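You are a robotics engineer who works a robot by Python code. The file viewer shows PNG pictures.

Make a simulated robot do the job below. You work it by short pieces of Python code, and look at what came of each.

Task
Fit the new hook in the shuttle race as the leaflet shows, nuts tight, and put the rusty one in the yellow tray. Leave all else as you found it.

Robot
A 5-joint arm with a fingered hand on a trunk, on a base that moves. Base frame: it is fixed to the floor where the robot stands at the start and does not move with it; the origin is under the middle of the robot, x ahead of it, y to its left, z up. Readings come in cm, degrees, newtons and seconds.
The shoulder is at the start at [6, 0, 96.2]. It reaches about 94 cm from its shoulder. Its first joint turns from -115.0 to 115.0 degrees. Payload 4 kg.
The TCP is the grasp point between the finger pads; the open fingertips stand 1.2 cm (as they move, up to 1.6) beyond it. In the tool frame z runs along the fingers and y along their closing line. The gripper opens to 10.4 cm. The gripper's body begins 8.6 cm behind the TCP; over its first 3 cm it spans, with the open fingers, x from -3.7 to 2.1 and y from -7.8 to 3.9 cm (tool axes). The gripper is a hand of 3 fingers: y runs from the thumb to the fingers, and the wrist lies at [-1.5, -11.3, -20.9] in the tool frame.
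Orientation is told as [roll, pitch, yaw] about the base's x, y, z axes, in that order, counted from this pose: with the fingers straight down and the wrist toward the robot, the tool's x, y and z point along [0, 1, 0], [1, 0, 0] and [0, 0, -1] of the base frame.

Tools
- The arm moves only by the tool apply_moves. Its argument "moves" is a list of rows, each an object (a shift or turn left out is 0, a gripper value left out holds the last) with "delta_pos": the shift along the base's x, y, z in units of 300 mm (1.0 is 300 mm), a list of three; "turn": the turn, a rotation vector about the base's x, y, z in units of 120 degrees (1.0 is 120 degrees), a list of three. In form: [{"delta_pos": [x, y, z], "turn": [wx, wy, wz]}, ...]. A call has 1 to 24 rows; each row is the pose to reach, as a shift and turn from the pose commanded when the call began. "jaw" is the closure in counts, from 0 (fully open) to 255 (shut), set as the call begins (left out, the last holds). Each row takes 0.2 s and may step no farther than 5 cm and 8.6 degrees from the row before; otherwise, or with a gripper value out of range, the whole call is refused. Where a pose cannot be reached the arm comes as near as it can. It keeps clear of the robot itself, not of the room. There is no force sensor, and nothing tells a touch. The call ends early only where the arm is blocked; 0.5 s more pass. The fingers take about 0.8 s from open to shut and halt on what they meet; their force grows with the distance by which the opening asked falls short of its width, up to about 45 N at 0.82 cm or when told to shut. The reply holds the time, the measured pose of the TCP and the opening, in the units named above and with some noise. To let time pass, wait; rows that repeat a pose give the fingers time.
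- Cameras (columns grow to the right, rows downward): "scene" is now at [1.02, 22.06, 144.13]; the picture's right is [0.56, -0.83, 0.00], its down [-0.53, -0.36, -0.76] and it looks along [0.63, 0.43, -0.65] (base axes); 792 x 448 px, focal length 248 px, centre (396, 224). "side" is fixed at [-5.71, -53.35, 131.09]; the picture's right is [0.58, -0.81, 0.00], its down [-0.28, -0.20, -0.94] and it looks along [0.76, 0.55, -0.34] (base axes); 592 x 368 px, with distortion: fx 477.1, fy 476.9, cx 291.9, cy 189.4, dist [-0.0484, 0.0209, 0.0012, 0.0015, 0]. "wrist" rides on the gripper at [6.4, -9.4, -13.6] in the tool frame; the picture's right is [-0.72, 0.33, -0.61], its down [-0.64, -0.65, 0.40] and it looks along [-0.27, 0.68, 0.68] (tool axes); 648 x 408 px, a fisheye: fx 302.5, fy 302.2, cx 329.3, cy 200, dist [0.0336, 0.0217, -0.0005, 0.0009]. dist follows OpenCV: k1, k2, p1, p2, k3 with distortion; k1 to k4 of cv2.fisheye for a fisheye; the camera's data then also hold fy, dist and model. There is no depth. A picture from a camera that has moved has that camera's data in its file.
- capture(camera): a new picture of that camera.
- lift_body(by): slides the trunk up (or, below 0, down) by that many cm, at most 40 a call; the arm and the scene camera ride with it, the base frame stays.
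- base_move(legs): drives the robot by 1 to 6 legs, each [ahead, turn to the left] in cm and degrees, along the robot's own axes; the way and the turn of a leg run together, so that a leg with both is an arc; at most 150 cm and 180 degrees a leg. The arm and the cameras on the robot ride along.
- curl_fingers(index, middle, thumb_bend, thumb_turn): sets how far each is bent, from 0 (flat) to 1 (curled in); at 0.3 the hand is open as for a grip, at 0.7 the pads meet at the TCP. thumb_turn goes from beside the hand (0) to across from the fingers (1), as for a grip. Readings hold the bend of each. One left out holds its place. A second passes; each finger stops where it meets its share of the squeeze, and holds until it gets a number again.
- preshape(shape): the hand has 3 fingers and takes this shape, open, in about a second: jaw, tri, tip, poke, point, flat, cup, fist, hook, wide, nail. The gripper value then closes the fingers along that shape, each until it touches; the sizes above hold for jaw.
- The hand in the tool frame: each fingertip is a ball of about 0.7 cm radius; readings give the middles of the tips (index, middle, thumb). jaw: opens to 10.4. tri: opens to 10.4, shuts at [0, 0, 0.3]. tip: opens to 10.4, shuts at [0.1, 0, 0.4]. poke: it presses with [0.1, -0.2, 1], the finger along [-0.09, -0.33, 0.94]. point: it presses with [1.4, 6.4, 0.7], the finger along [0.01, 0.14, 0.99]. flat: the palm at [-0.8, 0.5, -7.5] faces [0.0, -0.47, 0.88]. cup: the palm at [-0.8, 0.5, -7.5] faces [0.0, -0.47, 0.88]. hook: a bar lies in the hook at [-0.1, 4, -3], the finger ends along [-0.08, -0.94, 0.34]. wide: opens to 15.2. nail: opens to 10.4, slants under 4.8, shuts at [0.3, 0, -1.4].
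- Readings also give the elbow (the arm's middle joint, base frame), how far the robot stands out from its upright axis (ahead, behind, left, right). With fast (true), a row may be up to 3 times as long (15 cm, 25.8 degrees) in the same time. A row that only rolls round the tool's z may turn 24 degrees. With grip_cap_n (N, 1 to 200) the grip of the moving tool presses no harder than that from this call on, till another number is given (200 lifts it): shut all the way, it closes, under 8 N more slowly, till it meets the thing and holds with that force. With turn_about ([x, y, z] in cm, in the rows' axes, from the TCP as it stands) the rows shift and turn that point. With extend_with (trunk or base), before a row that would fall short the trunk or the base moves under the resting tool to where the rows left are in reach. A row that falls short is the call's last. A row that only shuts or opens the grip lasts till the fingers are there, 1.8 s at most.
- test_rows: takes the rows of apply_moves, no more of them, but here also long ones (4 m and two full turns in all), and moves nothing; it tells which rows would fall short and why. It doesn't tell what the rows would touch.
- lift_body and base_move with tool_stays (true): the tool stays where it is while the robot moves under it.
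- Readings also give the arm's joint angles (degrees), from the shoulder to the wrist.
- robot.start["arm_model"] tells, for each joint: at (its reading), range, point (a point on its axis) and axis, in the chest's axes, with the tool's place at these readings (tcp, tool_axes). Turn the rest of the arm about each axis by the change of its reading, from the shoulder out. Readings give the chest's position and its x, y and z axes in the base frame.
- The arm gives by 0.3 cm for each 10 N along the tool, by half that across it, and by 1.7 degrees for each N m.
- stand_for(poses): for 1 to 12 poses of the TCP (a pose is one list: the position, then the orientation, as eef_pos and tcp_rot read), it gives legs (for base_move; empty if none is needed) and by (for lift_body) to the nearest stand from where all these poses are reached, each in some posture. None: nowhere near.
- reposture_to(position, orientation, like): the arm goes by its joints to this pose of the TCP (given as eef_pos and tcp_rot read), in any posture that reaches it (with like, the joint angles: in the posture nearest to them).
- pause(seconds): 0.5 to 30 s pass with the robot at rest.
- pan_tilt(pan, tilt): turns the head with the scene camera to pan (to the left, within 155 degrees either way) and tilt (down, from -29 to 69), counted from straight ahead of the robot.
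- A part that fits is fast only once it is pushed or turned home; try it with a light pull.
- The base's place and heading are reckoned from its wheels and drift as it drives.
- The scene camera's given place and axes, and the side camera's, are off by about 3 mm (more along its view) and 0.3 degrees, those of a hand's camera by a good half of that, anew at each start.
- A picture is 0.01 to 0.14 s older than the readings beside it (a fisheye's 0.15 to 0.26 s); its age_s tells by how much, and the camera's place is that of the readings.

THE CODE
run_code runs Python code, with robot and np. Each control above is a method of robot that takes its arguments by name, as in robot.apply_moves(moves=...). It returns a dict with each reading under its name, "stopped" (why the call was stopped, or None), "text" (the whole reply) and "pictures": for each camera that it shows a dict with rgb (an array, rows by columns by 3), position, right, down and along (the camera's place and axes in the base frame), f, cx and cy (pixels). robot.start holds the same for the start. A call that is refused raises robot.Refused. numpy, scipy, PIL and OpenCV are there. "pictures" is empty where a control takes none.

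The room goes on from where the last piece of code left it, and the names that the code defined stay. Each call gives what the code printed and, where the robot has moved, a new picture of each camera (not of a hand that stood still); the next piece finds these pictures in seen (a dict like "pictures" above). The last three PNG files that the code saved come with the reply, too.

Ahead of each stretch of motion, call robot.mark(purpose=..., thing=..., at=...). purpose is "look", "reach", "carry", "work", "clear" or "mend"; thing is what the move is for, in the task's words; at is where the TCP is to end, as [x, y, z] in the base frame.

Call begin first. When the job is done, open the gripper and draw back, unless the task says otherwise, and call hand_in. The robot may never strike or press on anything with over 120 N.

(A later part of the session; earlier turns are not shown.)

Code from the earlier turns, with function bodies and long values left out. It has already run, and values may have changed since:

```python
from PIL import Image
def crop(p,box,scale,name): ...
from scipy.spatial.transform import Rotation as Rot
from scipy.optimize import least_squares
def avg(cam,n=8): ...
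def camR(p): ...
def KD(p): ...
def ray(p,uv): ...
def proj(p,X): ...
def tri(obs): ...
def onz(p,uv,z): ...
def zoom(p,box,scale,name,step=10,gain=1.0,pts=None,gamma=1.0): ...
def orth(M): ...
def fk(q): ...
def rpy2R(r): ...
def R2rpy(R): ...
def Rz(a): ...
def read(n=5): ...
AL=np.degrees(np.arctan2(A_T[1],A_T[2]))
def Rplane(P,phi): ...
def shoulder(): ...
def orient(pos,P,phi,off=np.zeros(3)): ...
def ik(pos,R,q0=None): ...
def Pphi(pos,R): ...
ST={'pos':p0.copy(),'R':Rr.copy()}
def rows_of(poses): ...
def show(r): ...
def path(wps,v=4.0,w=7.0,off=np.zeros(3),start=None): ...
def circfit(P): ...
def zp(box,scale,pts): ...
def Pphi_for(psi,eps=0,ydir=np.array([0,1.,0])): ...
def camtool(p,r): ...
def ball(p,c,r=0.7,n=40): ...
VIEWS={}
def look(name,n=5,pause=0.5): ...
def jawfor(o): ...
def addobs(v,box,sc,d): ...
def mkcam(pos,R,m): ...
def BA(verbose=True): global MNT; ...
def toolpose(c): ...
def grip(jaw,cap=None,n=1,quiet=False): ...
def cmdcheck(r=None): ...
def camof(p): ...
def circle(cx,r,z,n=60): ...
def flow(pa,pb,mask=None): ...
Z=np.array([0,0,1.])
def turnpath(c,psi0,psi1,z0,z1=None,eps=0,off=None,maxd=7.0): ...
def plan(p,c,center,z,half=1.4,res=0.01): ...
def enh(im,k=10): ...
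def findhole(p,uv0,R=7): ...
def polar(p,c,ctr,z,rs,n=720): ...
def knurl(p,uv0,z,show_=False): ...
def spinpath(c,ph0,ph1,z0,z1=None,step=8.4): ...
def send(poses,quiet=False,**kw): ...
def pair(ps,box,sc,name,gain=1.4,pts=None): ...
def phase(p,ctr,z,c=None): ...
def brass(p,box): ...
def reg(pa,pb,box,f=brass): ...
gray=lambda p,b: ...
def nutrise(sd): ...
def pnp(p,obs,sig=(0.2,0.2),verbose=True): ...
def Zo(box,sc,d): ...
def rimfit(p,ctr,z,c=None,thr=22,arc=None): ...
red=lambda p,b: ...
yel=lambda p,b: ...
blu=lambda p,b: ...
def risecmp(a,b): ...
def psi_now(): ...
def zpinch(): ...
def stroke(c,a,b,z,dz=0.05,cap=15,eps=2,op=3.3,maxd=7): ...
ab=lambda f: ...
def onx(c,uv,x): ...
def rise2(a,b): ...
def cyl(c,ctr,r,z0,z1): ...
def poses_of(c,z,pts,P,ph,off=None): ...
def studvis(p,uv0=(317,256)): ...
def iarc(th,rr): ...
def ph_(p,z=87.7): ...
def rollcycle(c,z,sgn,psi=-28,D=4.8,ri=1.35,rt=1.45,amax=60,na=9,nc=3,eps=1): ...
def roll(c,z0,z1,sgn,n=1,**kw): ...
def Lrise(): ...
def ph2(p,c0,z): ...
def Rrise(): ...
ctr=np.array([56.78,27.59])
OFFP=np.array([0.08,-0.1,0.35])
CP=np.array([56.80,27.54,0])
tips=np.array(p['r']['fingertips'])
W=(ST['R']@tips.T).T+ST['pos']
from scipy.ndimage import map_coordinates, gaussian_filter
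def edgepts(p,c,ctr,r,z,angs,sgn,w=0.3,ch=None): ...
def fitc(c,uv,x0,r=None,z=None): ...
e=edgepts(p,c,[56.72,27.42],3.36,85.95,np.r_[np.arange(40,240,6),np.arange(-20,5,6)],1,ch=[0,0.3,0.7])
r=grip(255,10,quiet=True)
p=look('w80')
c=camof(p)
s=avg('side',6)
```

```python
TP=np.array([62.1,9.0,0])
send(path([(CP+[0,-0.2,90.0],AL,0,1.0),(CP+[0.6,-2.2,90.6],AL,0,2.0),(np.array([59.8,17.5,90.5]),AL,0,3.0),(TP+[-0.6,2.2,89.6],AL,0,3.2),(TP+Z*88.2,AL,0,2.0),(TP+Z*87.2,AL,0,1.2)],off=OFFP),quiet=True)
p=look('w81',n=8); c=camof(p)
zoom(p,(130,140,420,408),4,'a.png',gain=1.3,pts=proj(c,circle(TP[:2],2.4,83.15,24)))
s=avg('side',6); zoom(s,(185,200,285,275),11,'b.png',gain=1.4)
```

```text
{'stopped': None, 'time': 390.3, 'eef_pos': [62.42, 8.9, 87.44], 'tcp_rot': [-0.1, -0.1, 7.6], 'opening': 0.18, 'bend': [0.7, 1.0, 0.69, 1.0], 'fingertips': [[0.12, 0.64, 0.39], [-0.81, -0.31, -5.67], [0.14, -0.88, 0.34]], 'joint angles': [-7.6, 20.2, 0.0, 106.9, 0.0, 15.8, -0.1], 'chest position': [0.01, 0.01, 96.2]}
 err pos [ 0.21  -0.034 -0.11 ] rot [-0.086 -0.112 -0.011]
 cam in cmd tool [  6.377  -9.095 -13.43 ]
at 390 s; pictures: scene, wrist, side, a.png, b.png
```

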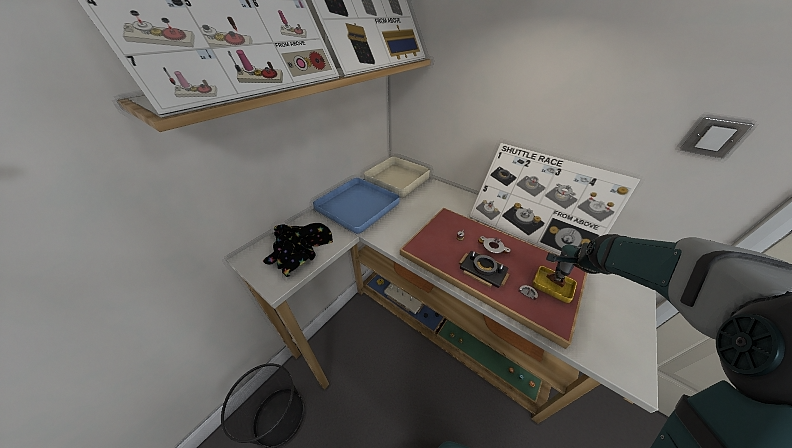

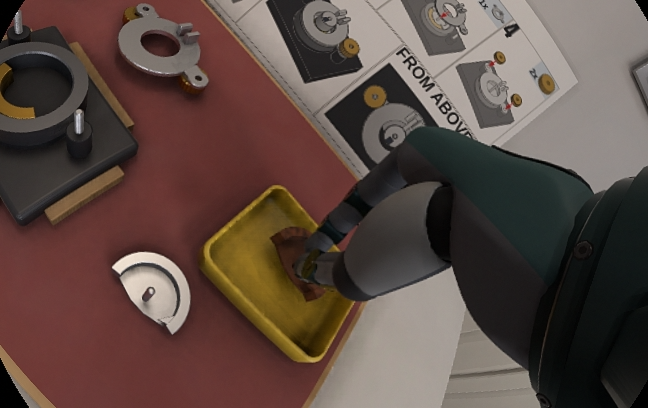

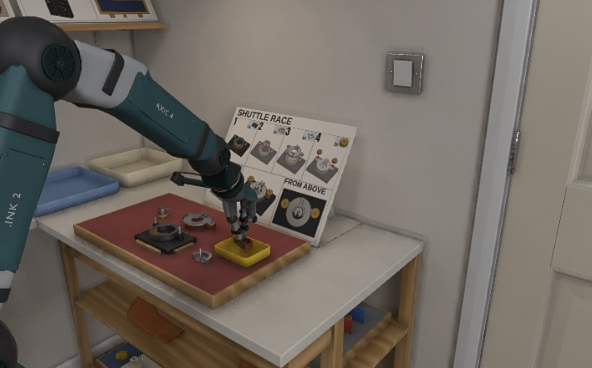

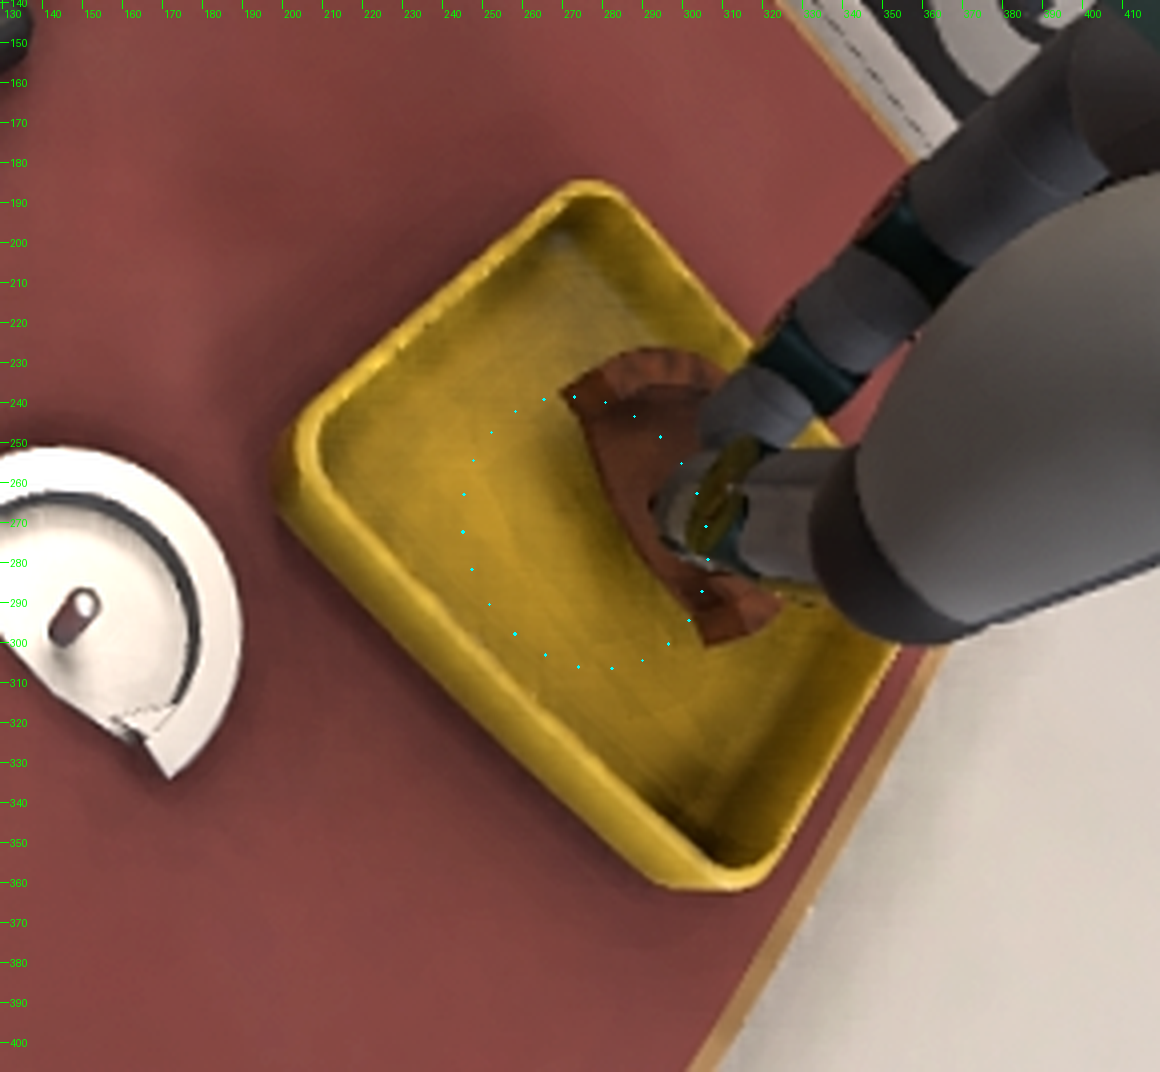

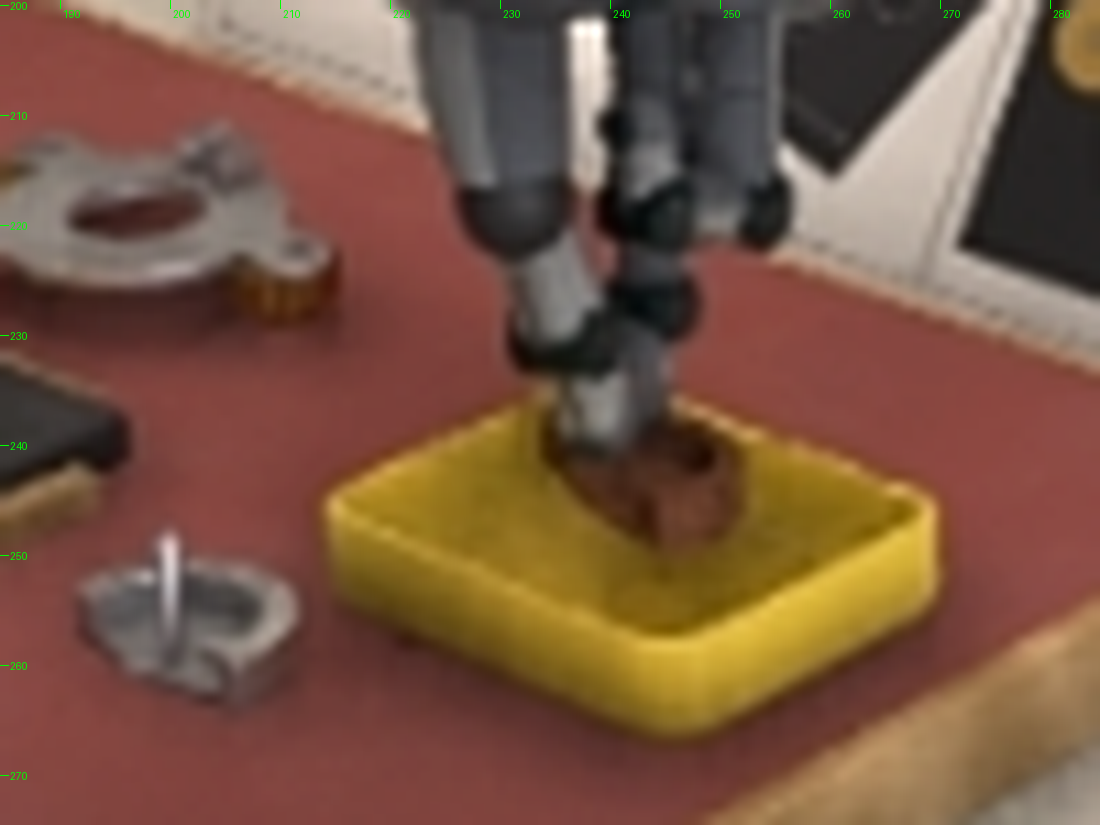

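```python
r=send(path([(TP+Z*85.9,AL,0,0.7),(TP+Z*85.38,AL,0,0.2)],off=OFFP),quiet=True); print(np.array(r['eef_pos'])-ST['pos'])
robot.mark(purpose='clear',thing='rusty hook',at=[61.0,10.0,88.5])
r=grip(jawfor(1.7),quiet=True); print(np.array(r['eef_pos'])-ST['pos'],r['opening'])
p=look('w82',n=8,pause=0); c=camof(p)
pair([VIEWS['w81'],p],(230,190,380,340),4.5,'a.png',1.6)
HP=np.array([54.96,14.13,0])
ims=[]
for k in ['w81','w82']:
    q=VIEWS[k]; ims.append(plan(q,camof(q),HP[:2],84.0,half=3.0,res=0.009))
Image.fromarray(np.clip(np.hstack(ims)*1.1,0,255).astype(np.uint8)).save('b.png')
```

```text
[0.14  0.026 0.   ]
[ 0.13   0.026 -0.03 ] 1.79
{'stopped': None, 'time': 392.8, 'eef_pos': [62.34, 8.96, 85.7], 'tcp_rot': [-0.1, -0.1, 7.6], 'opening': 1.79, 'bend': [0.63, 0.94, 0.63, 1.0], 'fingertips': [[0.02, 1.63, 0.38], [-0.92, -0.39, -4.9], [-0.04, -1.73, 0.22]], 'joint angles': [-7.5, 21.6, 0.0, 108.0, 0.0, 13.3, -0.1], 'chest position': [0.0, 0.01, 96.2]}
 err pos [ 0.13   0.026 -0.03 ] rot [-0.086 -0.112 -0.011]
 cam in cmd tool [  6.342  -9.211 -13.57 ]
at 393 s; pictures: scene, wrist, side, _t.png, a.png, b.png
```

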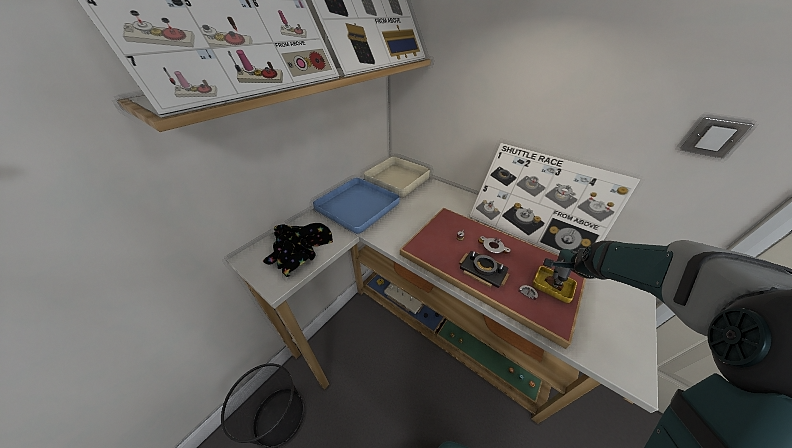

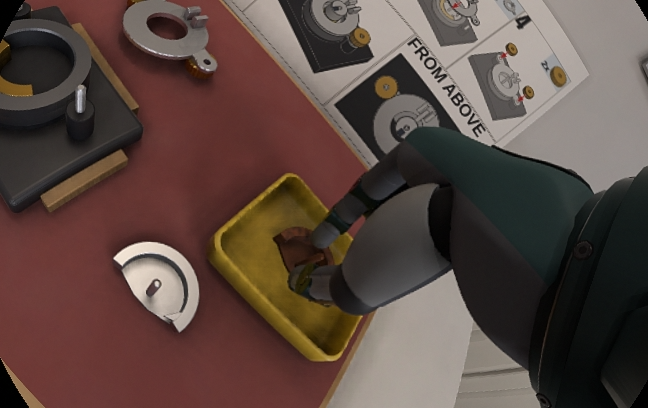

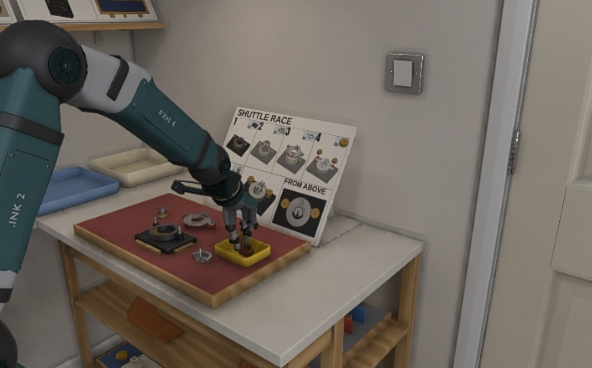

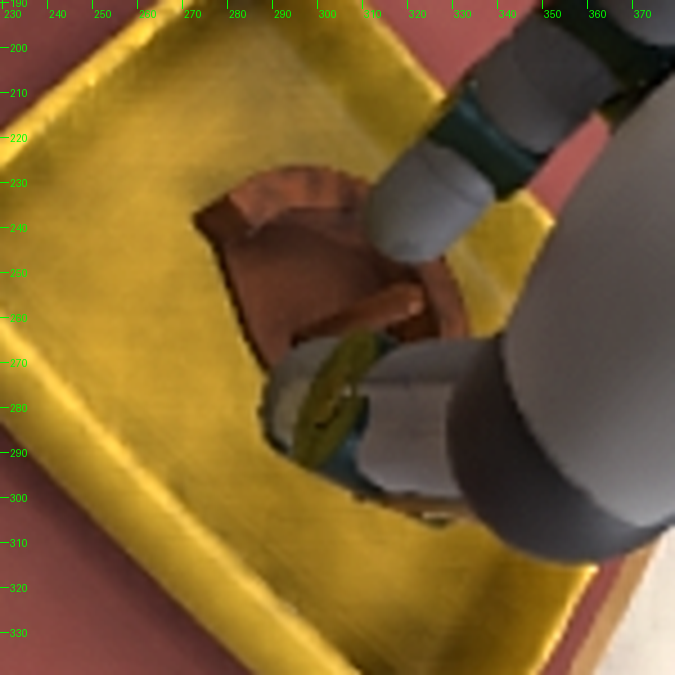

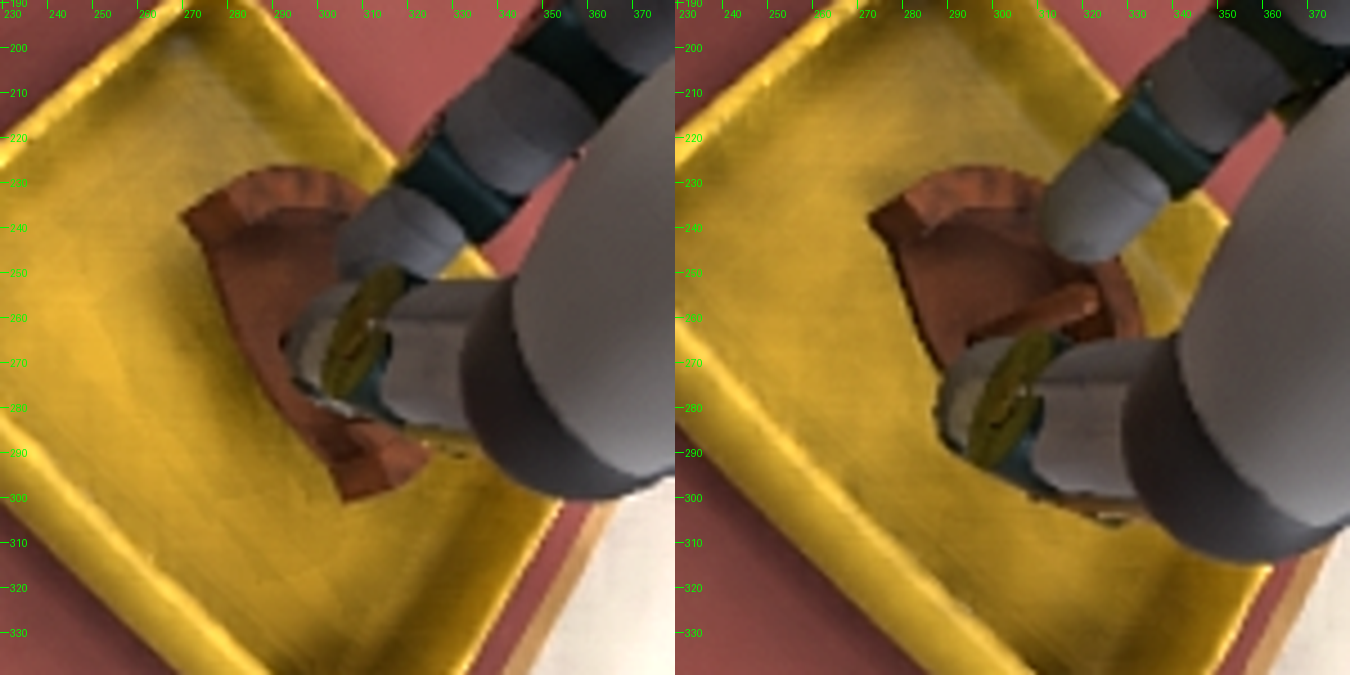

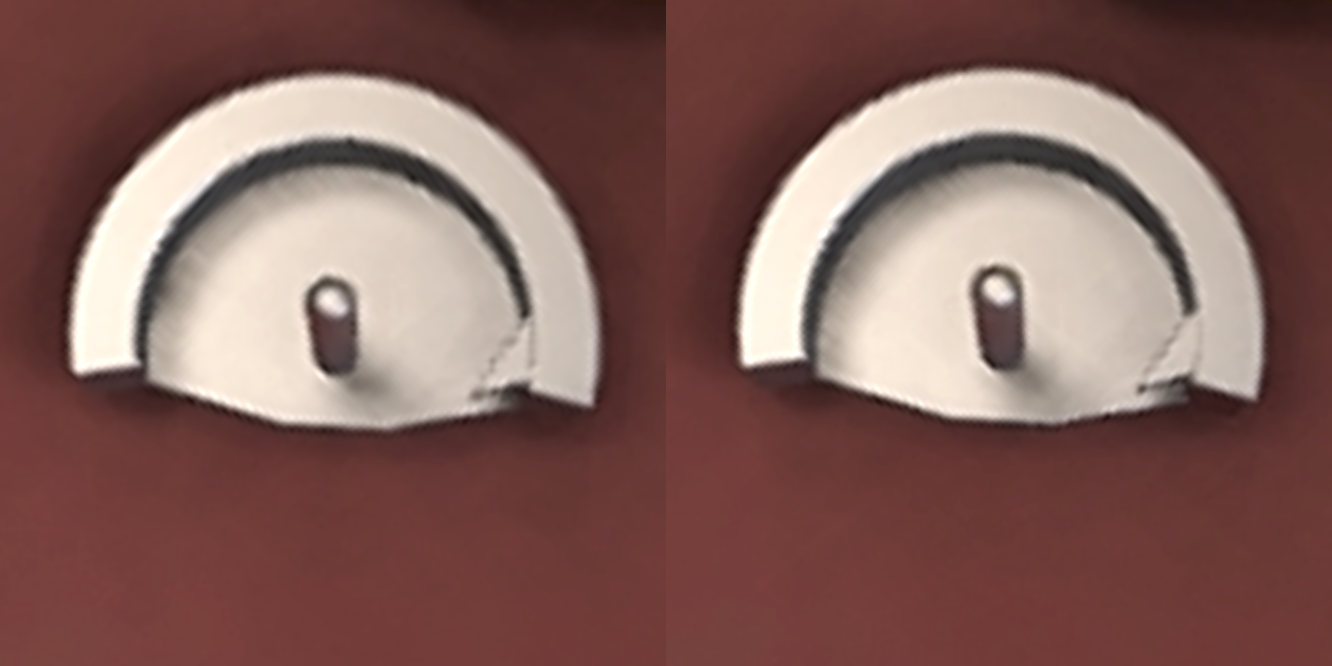

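```python
HP=np.array([54.93,14.09,0])
azH=orient(HP+Z*85.1,AL,0,OFFP)[1]; azC=orient(CP+Z*87,AL,0,OFFP)[1]; print(azH,azC)
P12,ph12,_=Pphi_for(12.5,0); print(P12,ph12,orient(HP+Z*85.1,P12,ph12,OFFP)[1])
def yawof(R): return np.degrees(np.arctan2(R[1,1],R[0,1]))
print('pinch az pick',yawof(orient(HP+Z*85.1,P12,ph12,OFFP)[0]),'place',yawof(orient(CP+Z*87,AL,0,OFFP)[0]))
```

```text
14.366605558957017 26.931670898322015
38.054200761616826 -15.72424644822092 15.594632741119817
pinch az pick 28.094637811276314 place 26.931670898322018
at 393 s; pictures: none, as the robot has not moved
```

```python
PSH=11.2; Ph,phh,_=Pphi_for(PSH,0)
robot.mark(purpose='reach',thing='new hook',at=[54.9,14.1,85.5])
send(path([(TP+Z*87.2,AL,0,1.0),(TP+[-1.2,0.8,88.2],AL,-2,1.8),(HP+[1.5,-1.0,88.0],Ph,phh*0.8,2.6),(HP+Z*87.0,Ph,phh,2.0),(HP+Z*85.1,Ph,phh,1.0)],off=OFFP),quiet=True)
p=look('w83'); c=camof(p)
tips=np.array(p['r']['fingertips']); W=(ST['R']@tips.T).T+ST['pos']; print(W)
zoom(p,(240,190,380,330),7,'a.png',gain=1.3,pts=np.r_[proj(c,circle(HP[:2],2.37,84.0,48)),proj(c,W),proj(c,np.array([HP+Z*z for z in (83.2,84,85.1,85.73)]))])
```

```text
{'stopped': None, 'time': 395.8, 'eef_pos': [55.13, 14.11, 85.37], 'tcp_rot': [-8.6, 0.1, 26.7], 'opening': 1.8, 'bend': [0.63, 0.93, 0.63, 1.0], 'fingertips': [[0.02, 1.63, 0.38], [-0.88, -0.43, -4.78], [-0.04, -1.73, 0.22]], 'joint angles': [-15.4, 13.6, 0.0, 120.4, 0.0, 8.2, -14.1], 'chest position': [0.0, 0.01, 96.2]}
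 err pos [ 0.099 -0.001 -0.088] rot [-0.062  0.081  0.038]
 cam in cmd tool [  6.464  -9.151 -13.528]
[[56.505 14.809 85.079]
 [54.718 13.778 90.316]
 [53.518 13.27  85.246]]
at 396 s; pictures: scene, wrist, side, a.png
```

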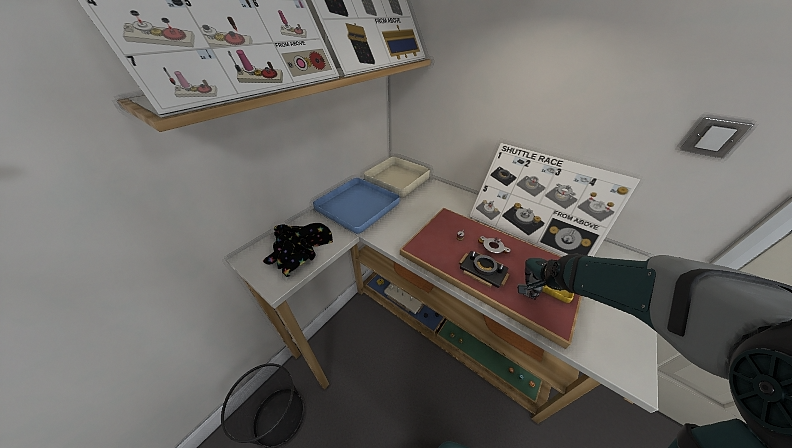

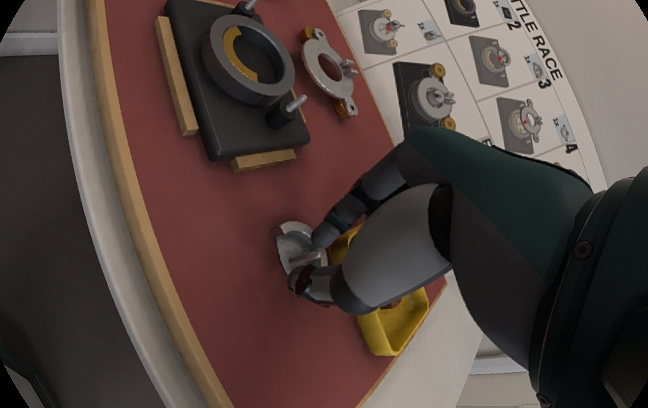

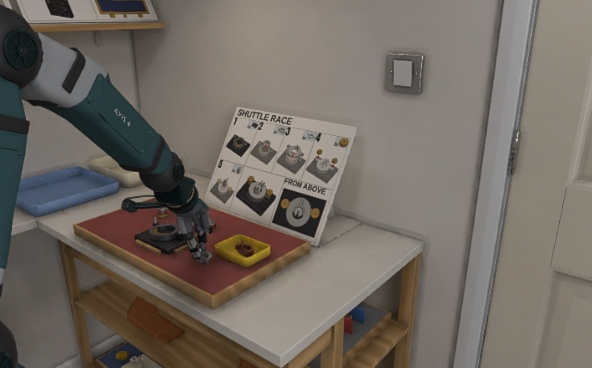

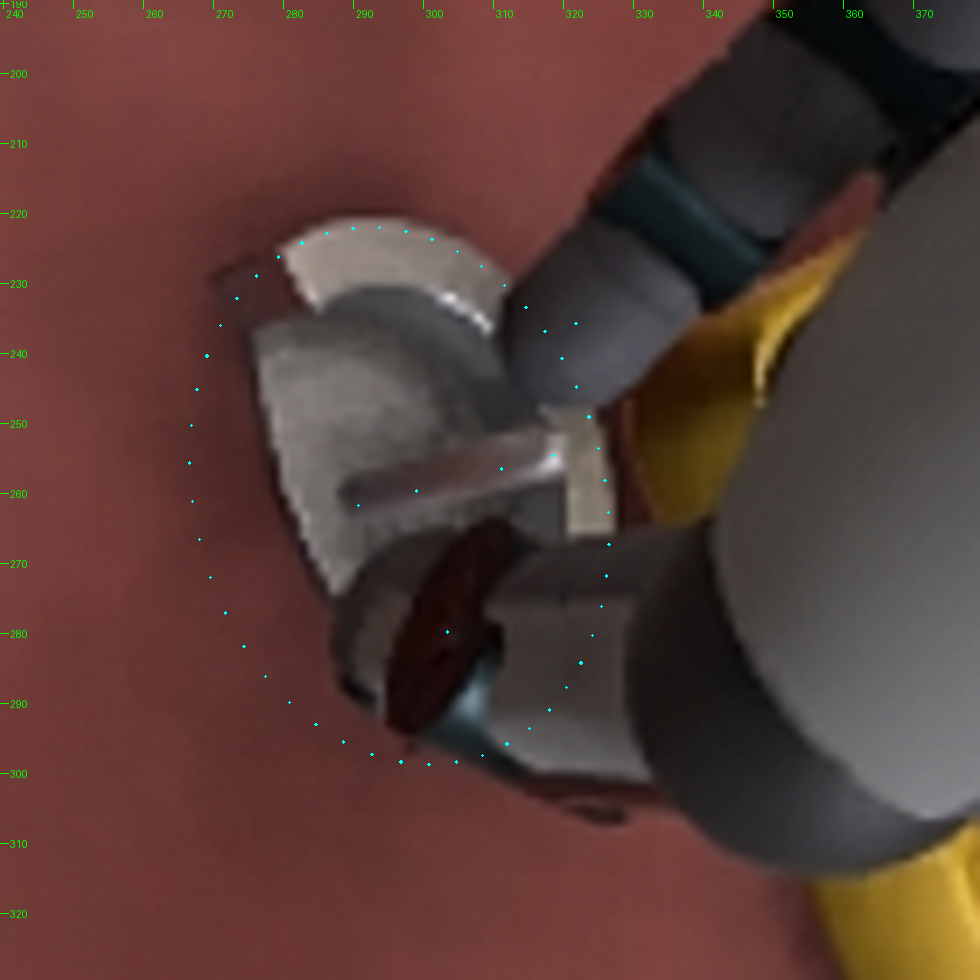

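```python
e=edgepts(p,c,HP[:2],2.37,84.0,np.r_[np.arange(50,96,4),np.arange(-22,4,4)],1,ch=[0,0.5,0.5])
for dz in (0,0.09):
    x,s=fitc(c,e[:,:2],[HP[0],HP[1],84,2.37],r=2.37,z=84.0+dz)
    a=onz(c,(317.3,253.4),85.68+dz); b=onz(c,(290.7,260.4),83.22+dz)
    print(x[:2],s,a,b,[ST['R'].T@(np.r_[q[:2],85.1]-ST['pos']) for q in (x,a,b)])
```

```text
[55.026 14.139] 0.08814168091478781 [54.92  14.179 85.68 ] [54.959 14.167 83.22 ] [array([0.081, 0.007, 0.35 ]), array([ 0.163, -0.069,  0.337]), array([ 0.135, -0.04 ,  0.342])]
[54.931 14.145] 0.08736563317938327 [54.831 14.201 85.77 ] [54.885 14.185 83.31 ] [array([ 0.128, -0.075,  0.343]), array([ 0.222, -0.139,  0.329]), array([ 0.184, -0.098,  0.334])]
at 396 s; pictures: none, as the robot has not moved
```

```python
HP=np.array([54.89,14.17,0])
send(path([(HP+Z*85.08,Ph,phh)],off=OFFP),quiet=True)
r=grip(255,6,quiet=True); print(r['opening'],r['fingertips'],np.array(r['eef_pos'])-ST['pos'])
pa=look('w84',n=4,pause=0)
robot.mark(purpose='carry',thing='new hook',at=[56.8,27.5,87.3])
r=send(turnpath(HP,PSH,0,85.08,85.06,eps=0,off=OFFP,maxd=4),quiet=True)
p=look('w85'); c=camof(p)
pair([VIEWS['w80'],pa,p],(255,205,345,315),5,'a.png',1.6)
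zoom(p,(250,200,350,320),8,'b.png',gain=1.4,pts=np.r_[proj(c,circle(HP[:2],2.37,84.05,48))])
s=avg('side',6); zoom(s,(175,225,235,275),16,'c.png',gain=1.4)
```

```text
0.01 [[0.11, 0.72, 0.38], [-0.9, -0.44, -5.18], [-0.03, -0.78, 0.38]] [ 0.089  0.089 -0.018]
{'stopped': None, 'time': 397.7, 'eef_pos': [55.08, 14.28, 85.42], 'tcp_rot': [-8.6, 0.1, 26.7], 'opening': 0.01, 'bend': [0.69, 0.96, 0.69, 1.0], 'fingertips': [[0.11, 0.72, 0.38], [-0.9, -0.44, -5.18], [-0.03, -0.78, 0.38]], 'joint angles': [-15.5, 13.6, 0.0, 120.5, 0.0, 8.2, -14.1], 'chest position': [0.0, 0.01, 96.2]}
 err pos [ 0.089  0.089 -0.018] rot [-0.062  0.081 -0.061]
 cam in cmd tool [  6.495  -9.101 -13.452]
{'stopped': None, 'time': 399.4, 'eef_pos': [55.19, 14.2, 85.35], 'tcp_rot': [-0.1, -0.2, 14.5], 'opening': 0.24, 'bend': [0.69, 1.0, 0.69, 1.0], 'fingertips': [[0.16, 0.72, 0.42], [-0.91, -0.34, -5.68], [0.0, -0.74, 0.31]], 'joint angles': [-14.5, 13.8, 0.0, 120.3, 0.0, 8.7, 0.1], 'chest position': [0.0, 0.01, 96.2]}
 err pos [ 0.183  0.082 -0.06 ] rot [-0.047 -0.219  0.035]
 cam in cmd tool [  6.465  -9.08  -13.48 ]
at 399 s; pictures: scene, wrist, side, a.png, b.png, c.png
```

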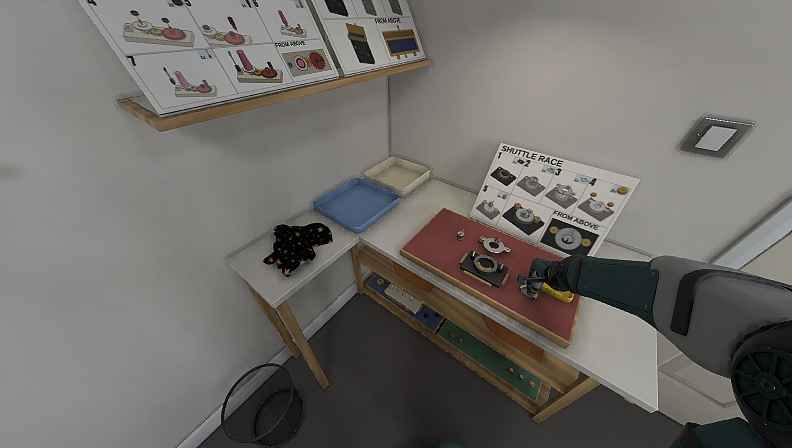

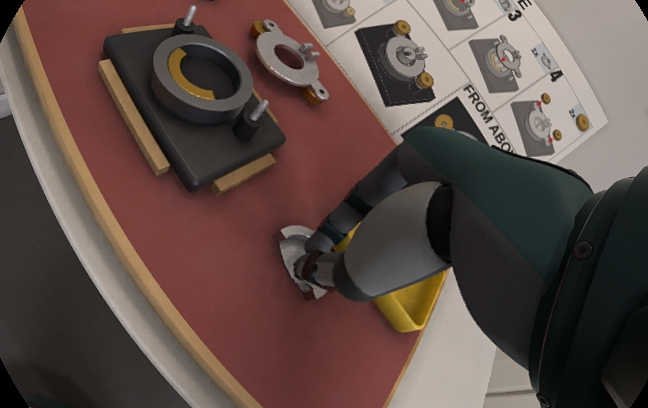

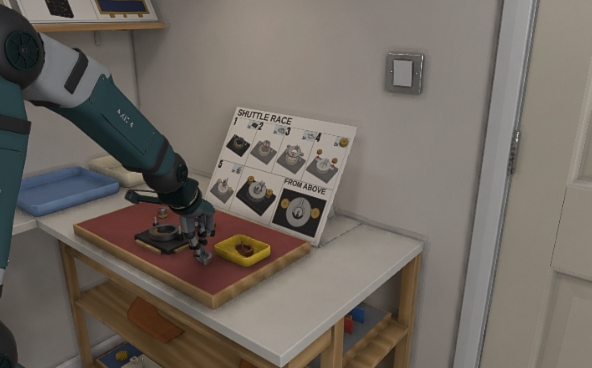

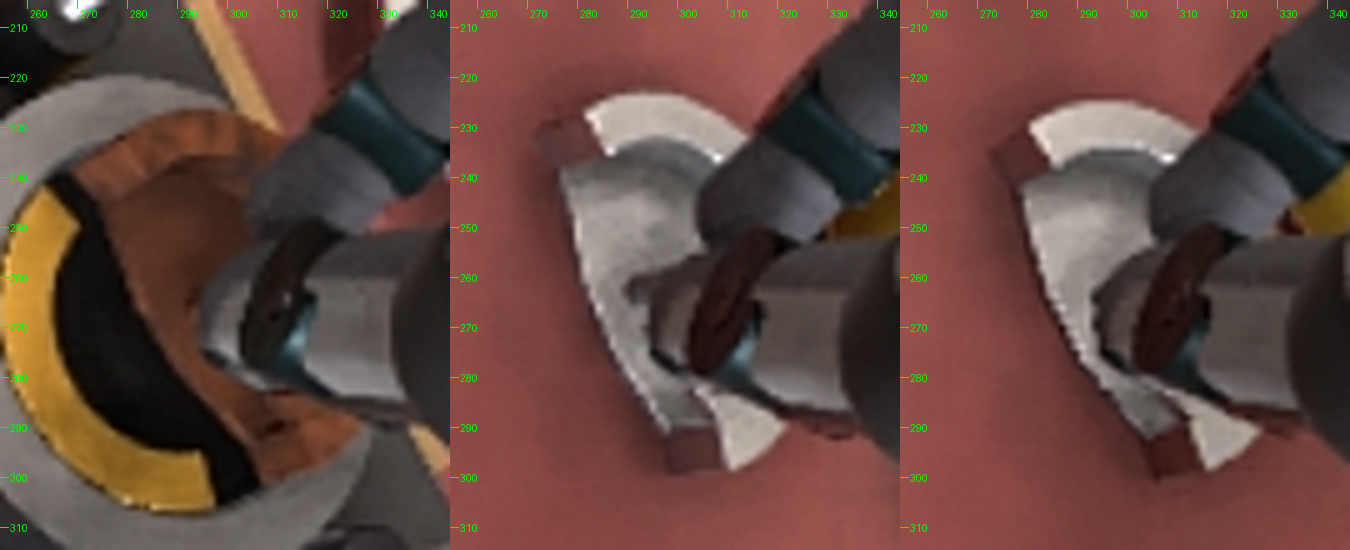

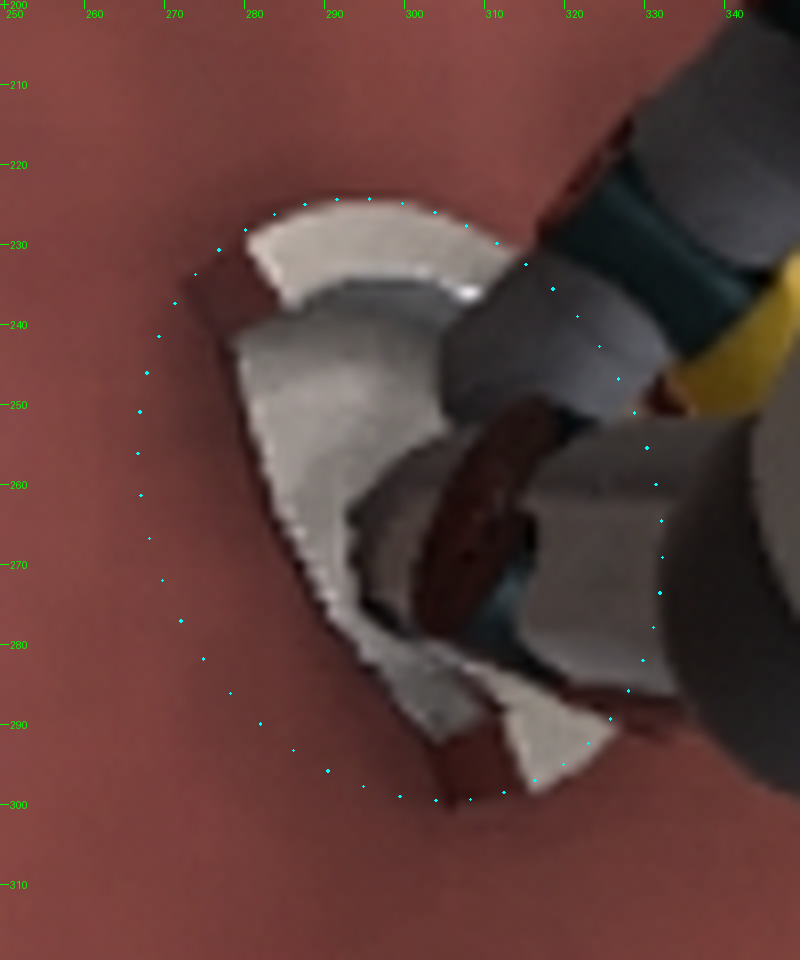

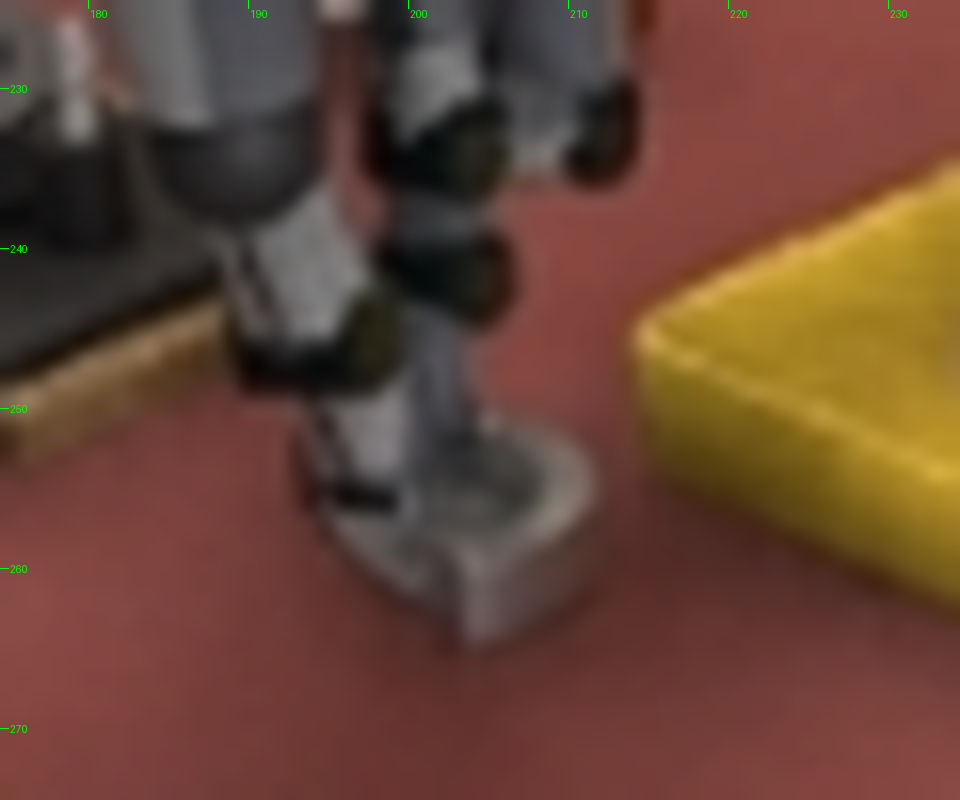

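```python
RH=2.385; AEND=np.radians(103.0); HH=1.07
def hookmodel():
    return {'LTo':[RH*np.cos(AEND),RH*np.sin(AEND),0],'LTi':[1.78*np.cos(AEND),1.78*np.sin(AEND),0],'LBo':[RH*np.cos(AEND),RH*np.sin(AEND),-HH],
            'RTo':[RH*np.cos(AEND),-RH*np.sin(AEND),0],'RBo':[RH*np.cos(AEND),-RH*np.sin(AEND),-HH]}
def fithook(p,obs,edge,x0,tilt_sig=5):
    c=camof(p); M=hookmodel(); X=np.array([M[k] for k in obs]); uv=np.array(list(obs.values()))
    def f(x):
        R=Rot.from_euler('xyz',x[3:],degrees=True).as_matrix(); res=[((proj(c,X@R.T+x[:3])-uv)/0.5).ravel()]
        n=R[:,2]; rr=[]
        for u in edge:
            d=ray(c,u); d=d[1] if isinstance(d,tuple) else d; t=((x[:3]-c['position'])@n)/(d@n); rr.append((np.linalg.norm(c['position']+t*d-x[:3])-RH)/0.03)
        return np.r_[res[0],rr,x[3:5]/tilt_sig]
    s=least_squares(f,x0,loss='soft_l1'); cov=np.linalg.inv(s.jac.T@s.jac)
    return s.x,np.sqrt(np.diag(cov)),np.std(s.fun)
e=edgepts(p,c,HP[:2],2.37,84.05,np.r_[np.arange(42,84,4),np.arange(-115,-100,4)],1,ch=[0,0.5,0.5])
obs={'LTo':(280.0,229.0),'LTi':(285,238),'LBo':(271.6,234.9),'RTo':(316.2,298.7),'RBo':(305.8,300.6)}
for ts in (5,0.1): print(fithook(p,obs,e[:,:2],np.r_[HP[:2],84.05,0,0,-15],ts))
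zoom(p,(265,218,335,308),11,'a.png',gain=1.5,pts=np.r_[e[:,:2],list(obs.values())],step=5)
zoom(VIEWS['w81'],(265,218,335,308),11,'b.png',gain=2.2,step=5)
```

```text
(array([ 54.993,  14.067,  84.075,  -0.246,   0.288, -15.323]), array([0.042, 0.018, 0.057, 1.253, 1.795, 1.062]), np.float64(0.7664414067968892))
(array([ 54.994,  14.065,  84.069,  -0.002,   0.001, -15.158]), array([0.041, 0.014, 0.052, 0.1  , 0.1  , 0.541]), np.float64(0.7705261443588939))
at 399 s; pictures: a.png, b.png
```

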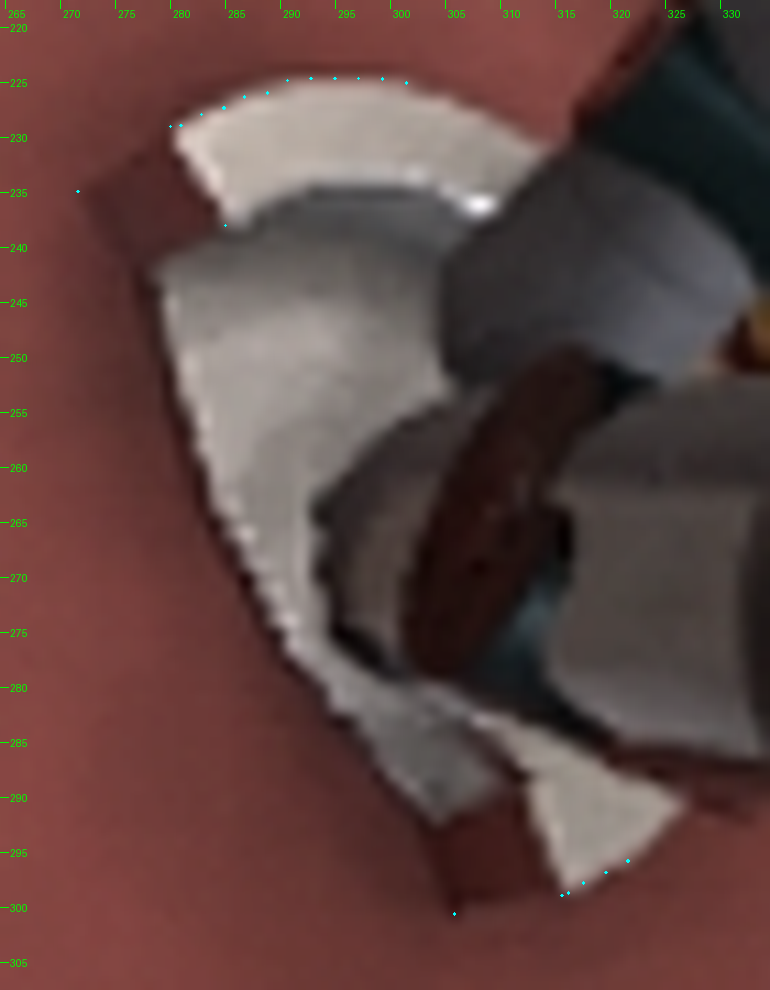

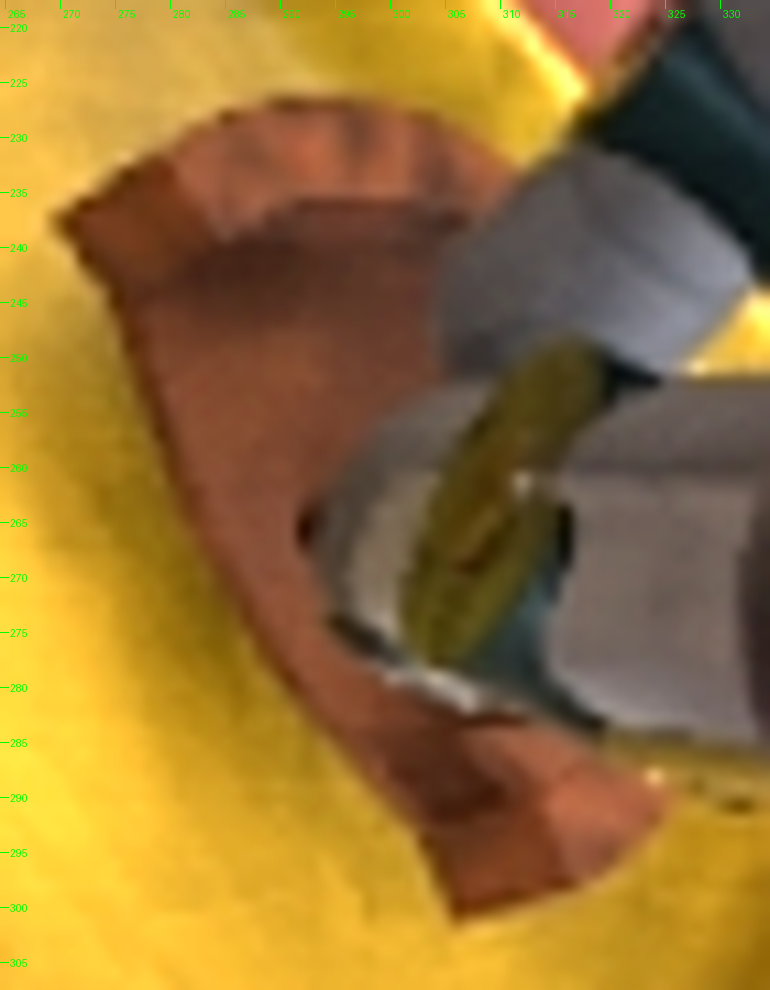

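```python
HK={'ctr':ST['R'].T@(np.array([54.994,14.065,84.07])-ST['pos'])}
CH=np.array([56.64,27.52,0])
send(path([(HP+Z*86.2,AL,0,0.6),(HP+[0.1,0.8,88.8],AL,0,1.6),(HP+[0.5,3.5,90.3],AL,0,2.4),(CH+[-0.3,-3.0,90.4],AL,0,2.6),(CH+[0,-0.4,89.9],AL,0,1.8),(CH+Z*89.0,AL,0,1.0),(CH+Z*88.35,AL,0,0.6)],off=OFFP),quiet=True,grip_cap_n=10)
p=look('w86',n=8); c=camof(p)
ctr=ST['pos']+ST['R']@HK['ctr']; print(ctr)
e=edgepts(p,c,ctr[:2],2.37,ctr[2],np.r_[np.arange(54,96,4),np.arange(-103,-88,4)],1,ch=[0.3,0.4,0.3])
er=edgepts(p,c,[56.75,27.44],3.36,85.95,np.r_[np.arange(50,300,6)],1,ch=[0,0.3,0.7],w=0.2)
print(fitc(c,er[:,:2],[56.8,27.5,85.95,3.36],z=85.95),fitc(c,er[:,:2],[56.8,27.5,85.95,3.36],r=3.36))
zoom(p,(230,205,345,335),8,'a.png',gain=1.5,pts=np.r_[e[:,:2],er[:,:2]],step=5)
pair([VIEWS['w80'],VIEWS['w85'],p],(245,205,345,320),5,'b.png',1.6)
s=avg('side',6); zoom(s,(135,195,195,250),16,'c.png',gain=1.4)
```

```text
Traceback (most recent call last):
  File "code109", line 3, in <module>
    send(path([(HP+Z*86.2,AL,0,0.6),(HP+[0.1,0.8,88.8],AL,0,1.6),(HP+[0.5,3.5,90.3],AL,0,2.4),(CH+[-0.3,-3.0,90.4],AL,0,2.6),(CH+[0,-0.4,89.9],AL,0,1.8),(CH+Z*89.0,AL,0,1.0),(CH+Z*88.35,AL,0,0.6)],off=OFFP),quiet=True,grip_cap_n=10)
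         ~~~~^^^^^^^^^^^^^^^^^^^^^^^^^^^^^^^^^^^^^^^^^^^^^^^^^^^^^^^^^^^^^^^^^^^^^^^^^^^^^^^^^^^^^^^^^^^^^^^^^^^^^^^^^^^^^^^^^^^^^^^^^^^^^^^^^^^^^^^^^^^^^^^^^^^^^^^^^^^^^^^^^^^^^^^^^^^^^^^^^^^^^^^^^^^^^^^^^
  File "code6", line 22, in path
    Ra=orient(cur[0],cur[1],cur[2],off)[0]; Rb=orient(p,P,ph,off)[0]
       ~~~~~~^^^^^^^^^^^^^^^^^^^^^^^^^^
  File "code5", line 10, in orient
    Rp=Rplane(P,phi); w=Rp@(W_T-off); d=np.array(pos)-shoulder()
                                                      ~~~~~~~~^^
  File "code5", line 7, in shoulder
    def shoulder(): return CH['p']+CH['R']@np.array([6,0,0.])
                           ~~^^^^^
IndexError: only integers, slices (`:`), ellipsis (`...`), numpy.newaxis (`None`) and integer or boolean arrays are valid indices
at 399 s; pictures: none, as the robot has not moved
```

```python
CHK=CH.copy()
print(robot.start['chest position'],robot.start['chest axes'])
for cand in [dict(p=np.array(robot.start['chest position']),R=np.array(robot.start['chest axes']).T),dict(p=np.array([0,0,96.2]),R=np.eye(3))]:
    CH=cand
    print(orient(HP+Z*85.1,AL,0,OFFP)[1], orient(CP+Z*87,AL,0,OFFP)[1], orient(np.array([54.93,14.09,85.1]),AL,0,OFFP)[1])
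```

```text
[-0.13, -0.12, 96.2] [[1.0, 0.0, 0.0], [0.0, 1.0, 0.0], [0.0, 0.0, 1.0]]
14.464755157297663 26.931670898322015 14.366605558957017
14.37047075071242 26.883955388776606 14.272050808314914
at 399 s; pictures: none, as the robot has not moved
```

```python
CH=dict(p=np.array(robot.start['chest position']),R=np.array(robot.start['chest axes']).T)
CK=np.array([56.64,27.52,0])
send(path([(HP+Z*86.2,AL,0,0.6),(HP+[0.1,0.8,88.8],AL,0,1.6),(HP+[0.5,3.5,90.3],AL,0,2.4),(CK+[-0.3,-3.0,90.4],AL,0,2.6),(CK+[0,-0.4,89.9],AL,0,1.8),(CK+Z*89.0,AL,0,1.0),(CK+Z*88.35,AL,0,0.6)],off=OFFP),quiet=True,grip_cap_n=10)
p=look('w86',n=8); c=camof(p)
ctr=ST['pos']+ST['R']@HK['ctr']; print(ctr)
e=edgepts(p,c,ctr[:2],2.37,ctr[2],np.r_[np.arange(54,96,4),np.arange(-103,-88,4)],1,ch=[0.3,0.4,0.3])
er=edgepts(p,c,[56.75,27.44],3.36,85.95,np.r_[np.arange(50,300,6)],1,ch=[0,0.3,0.7],w=0.2)
print(fitc(c,er[:,:2],[56.8,27.5,85.95,3.36],z=85.95),fitc(c,er[:,:2],[56.8,27.5,85.95,3.36],r=3.36))
zoom(p,(230,205,345,335),8,'a.png',gain=1.5,pts=np.r_[e[:,:2],er[:,:2]],step=5)
pair([VIEWS['w80'],VIEWS['w85'],p],(245,205,345,320),5,'b.png',1.6)
s=avg('side',6); zoom(s,(135,195,195,250),16,'c.png',gain=1.4)
```

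```text
{'stopped': None, 'time': 403.2, 'eef_pos': [56.97, 27.75, 88.69], 'tcp_rot': [-0.1, -0.3, 27.0], 'opening': 0.08, 'bend': [0.69, 0.99, 0.69, 1.0], 'fingertips': [[0.16, 0.72, 0.42], [-0.91, -0.34, -5.68], [0.06, -0.81, 0.19]], 'joint angles': [-27.1, 20.3, 0.0, 104.5, 0.0, 17.9, 0.0], 'chest position': [0.01, 0.02, 96.2]}
 err pos [ 0.205  0.256 -0.01 ] rot [ 0.047 -0.313  0.014]
 cam in cmd tool [  6.498  -9.221 -13.57 ]
[56.764 27.44  87.36 ]
(array([56.691, 27.319, 85.909,  3.367]), np.float64(0.010637930348553983)) (array([56.668, 27.322, 85.984,  3.36 ]), np.float64(0.010616523787470335))
at 403 s; pictures: scene, wrist, side, _t.png, b.png, c.png
```

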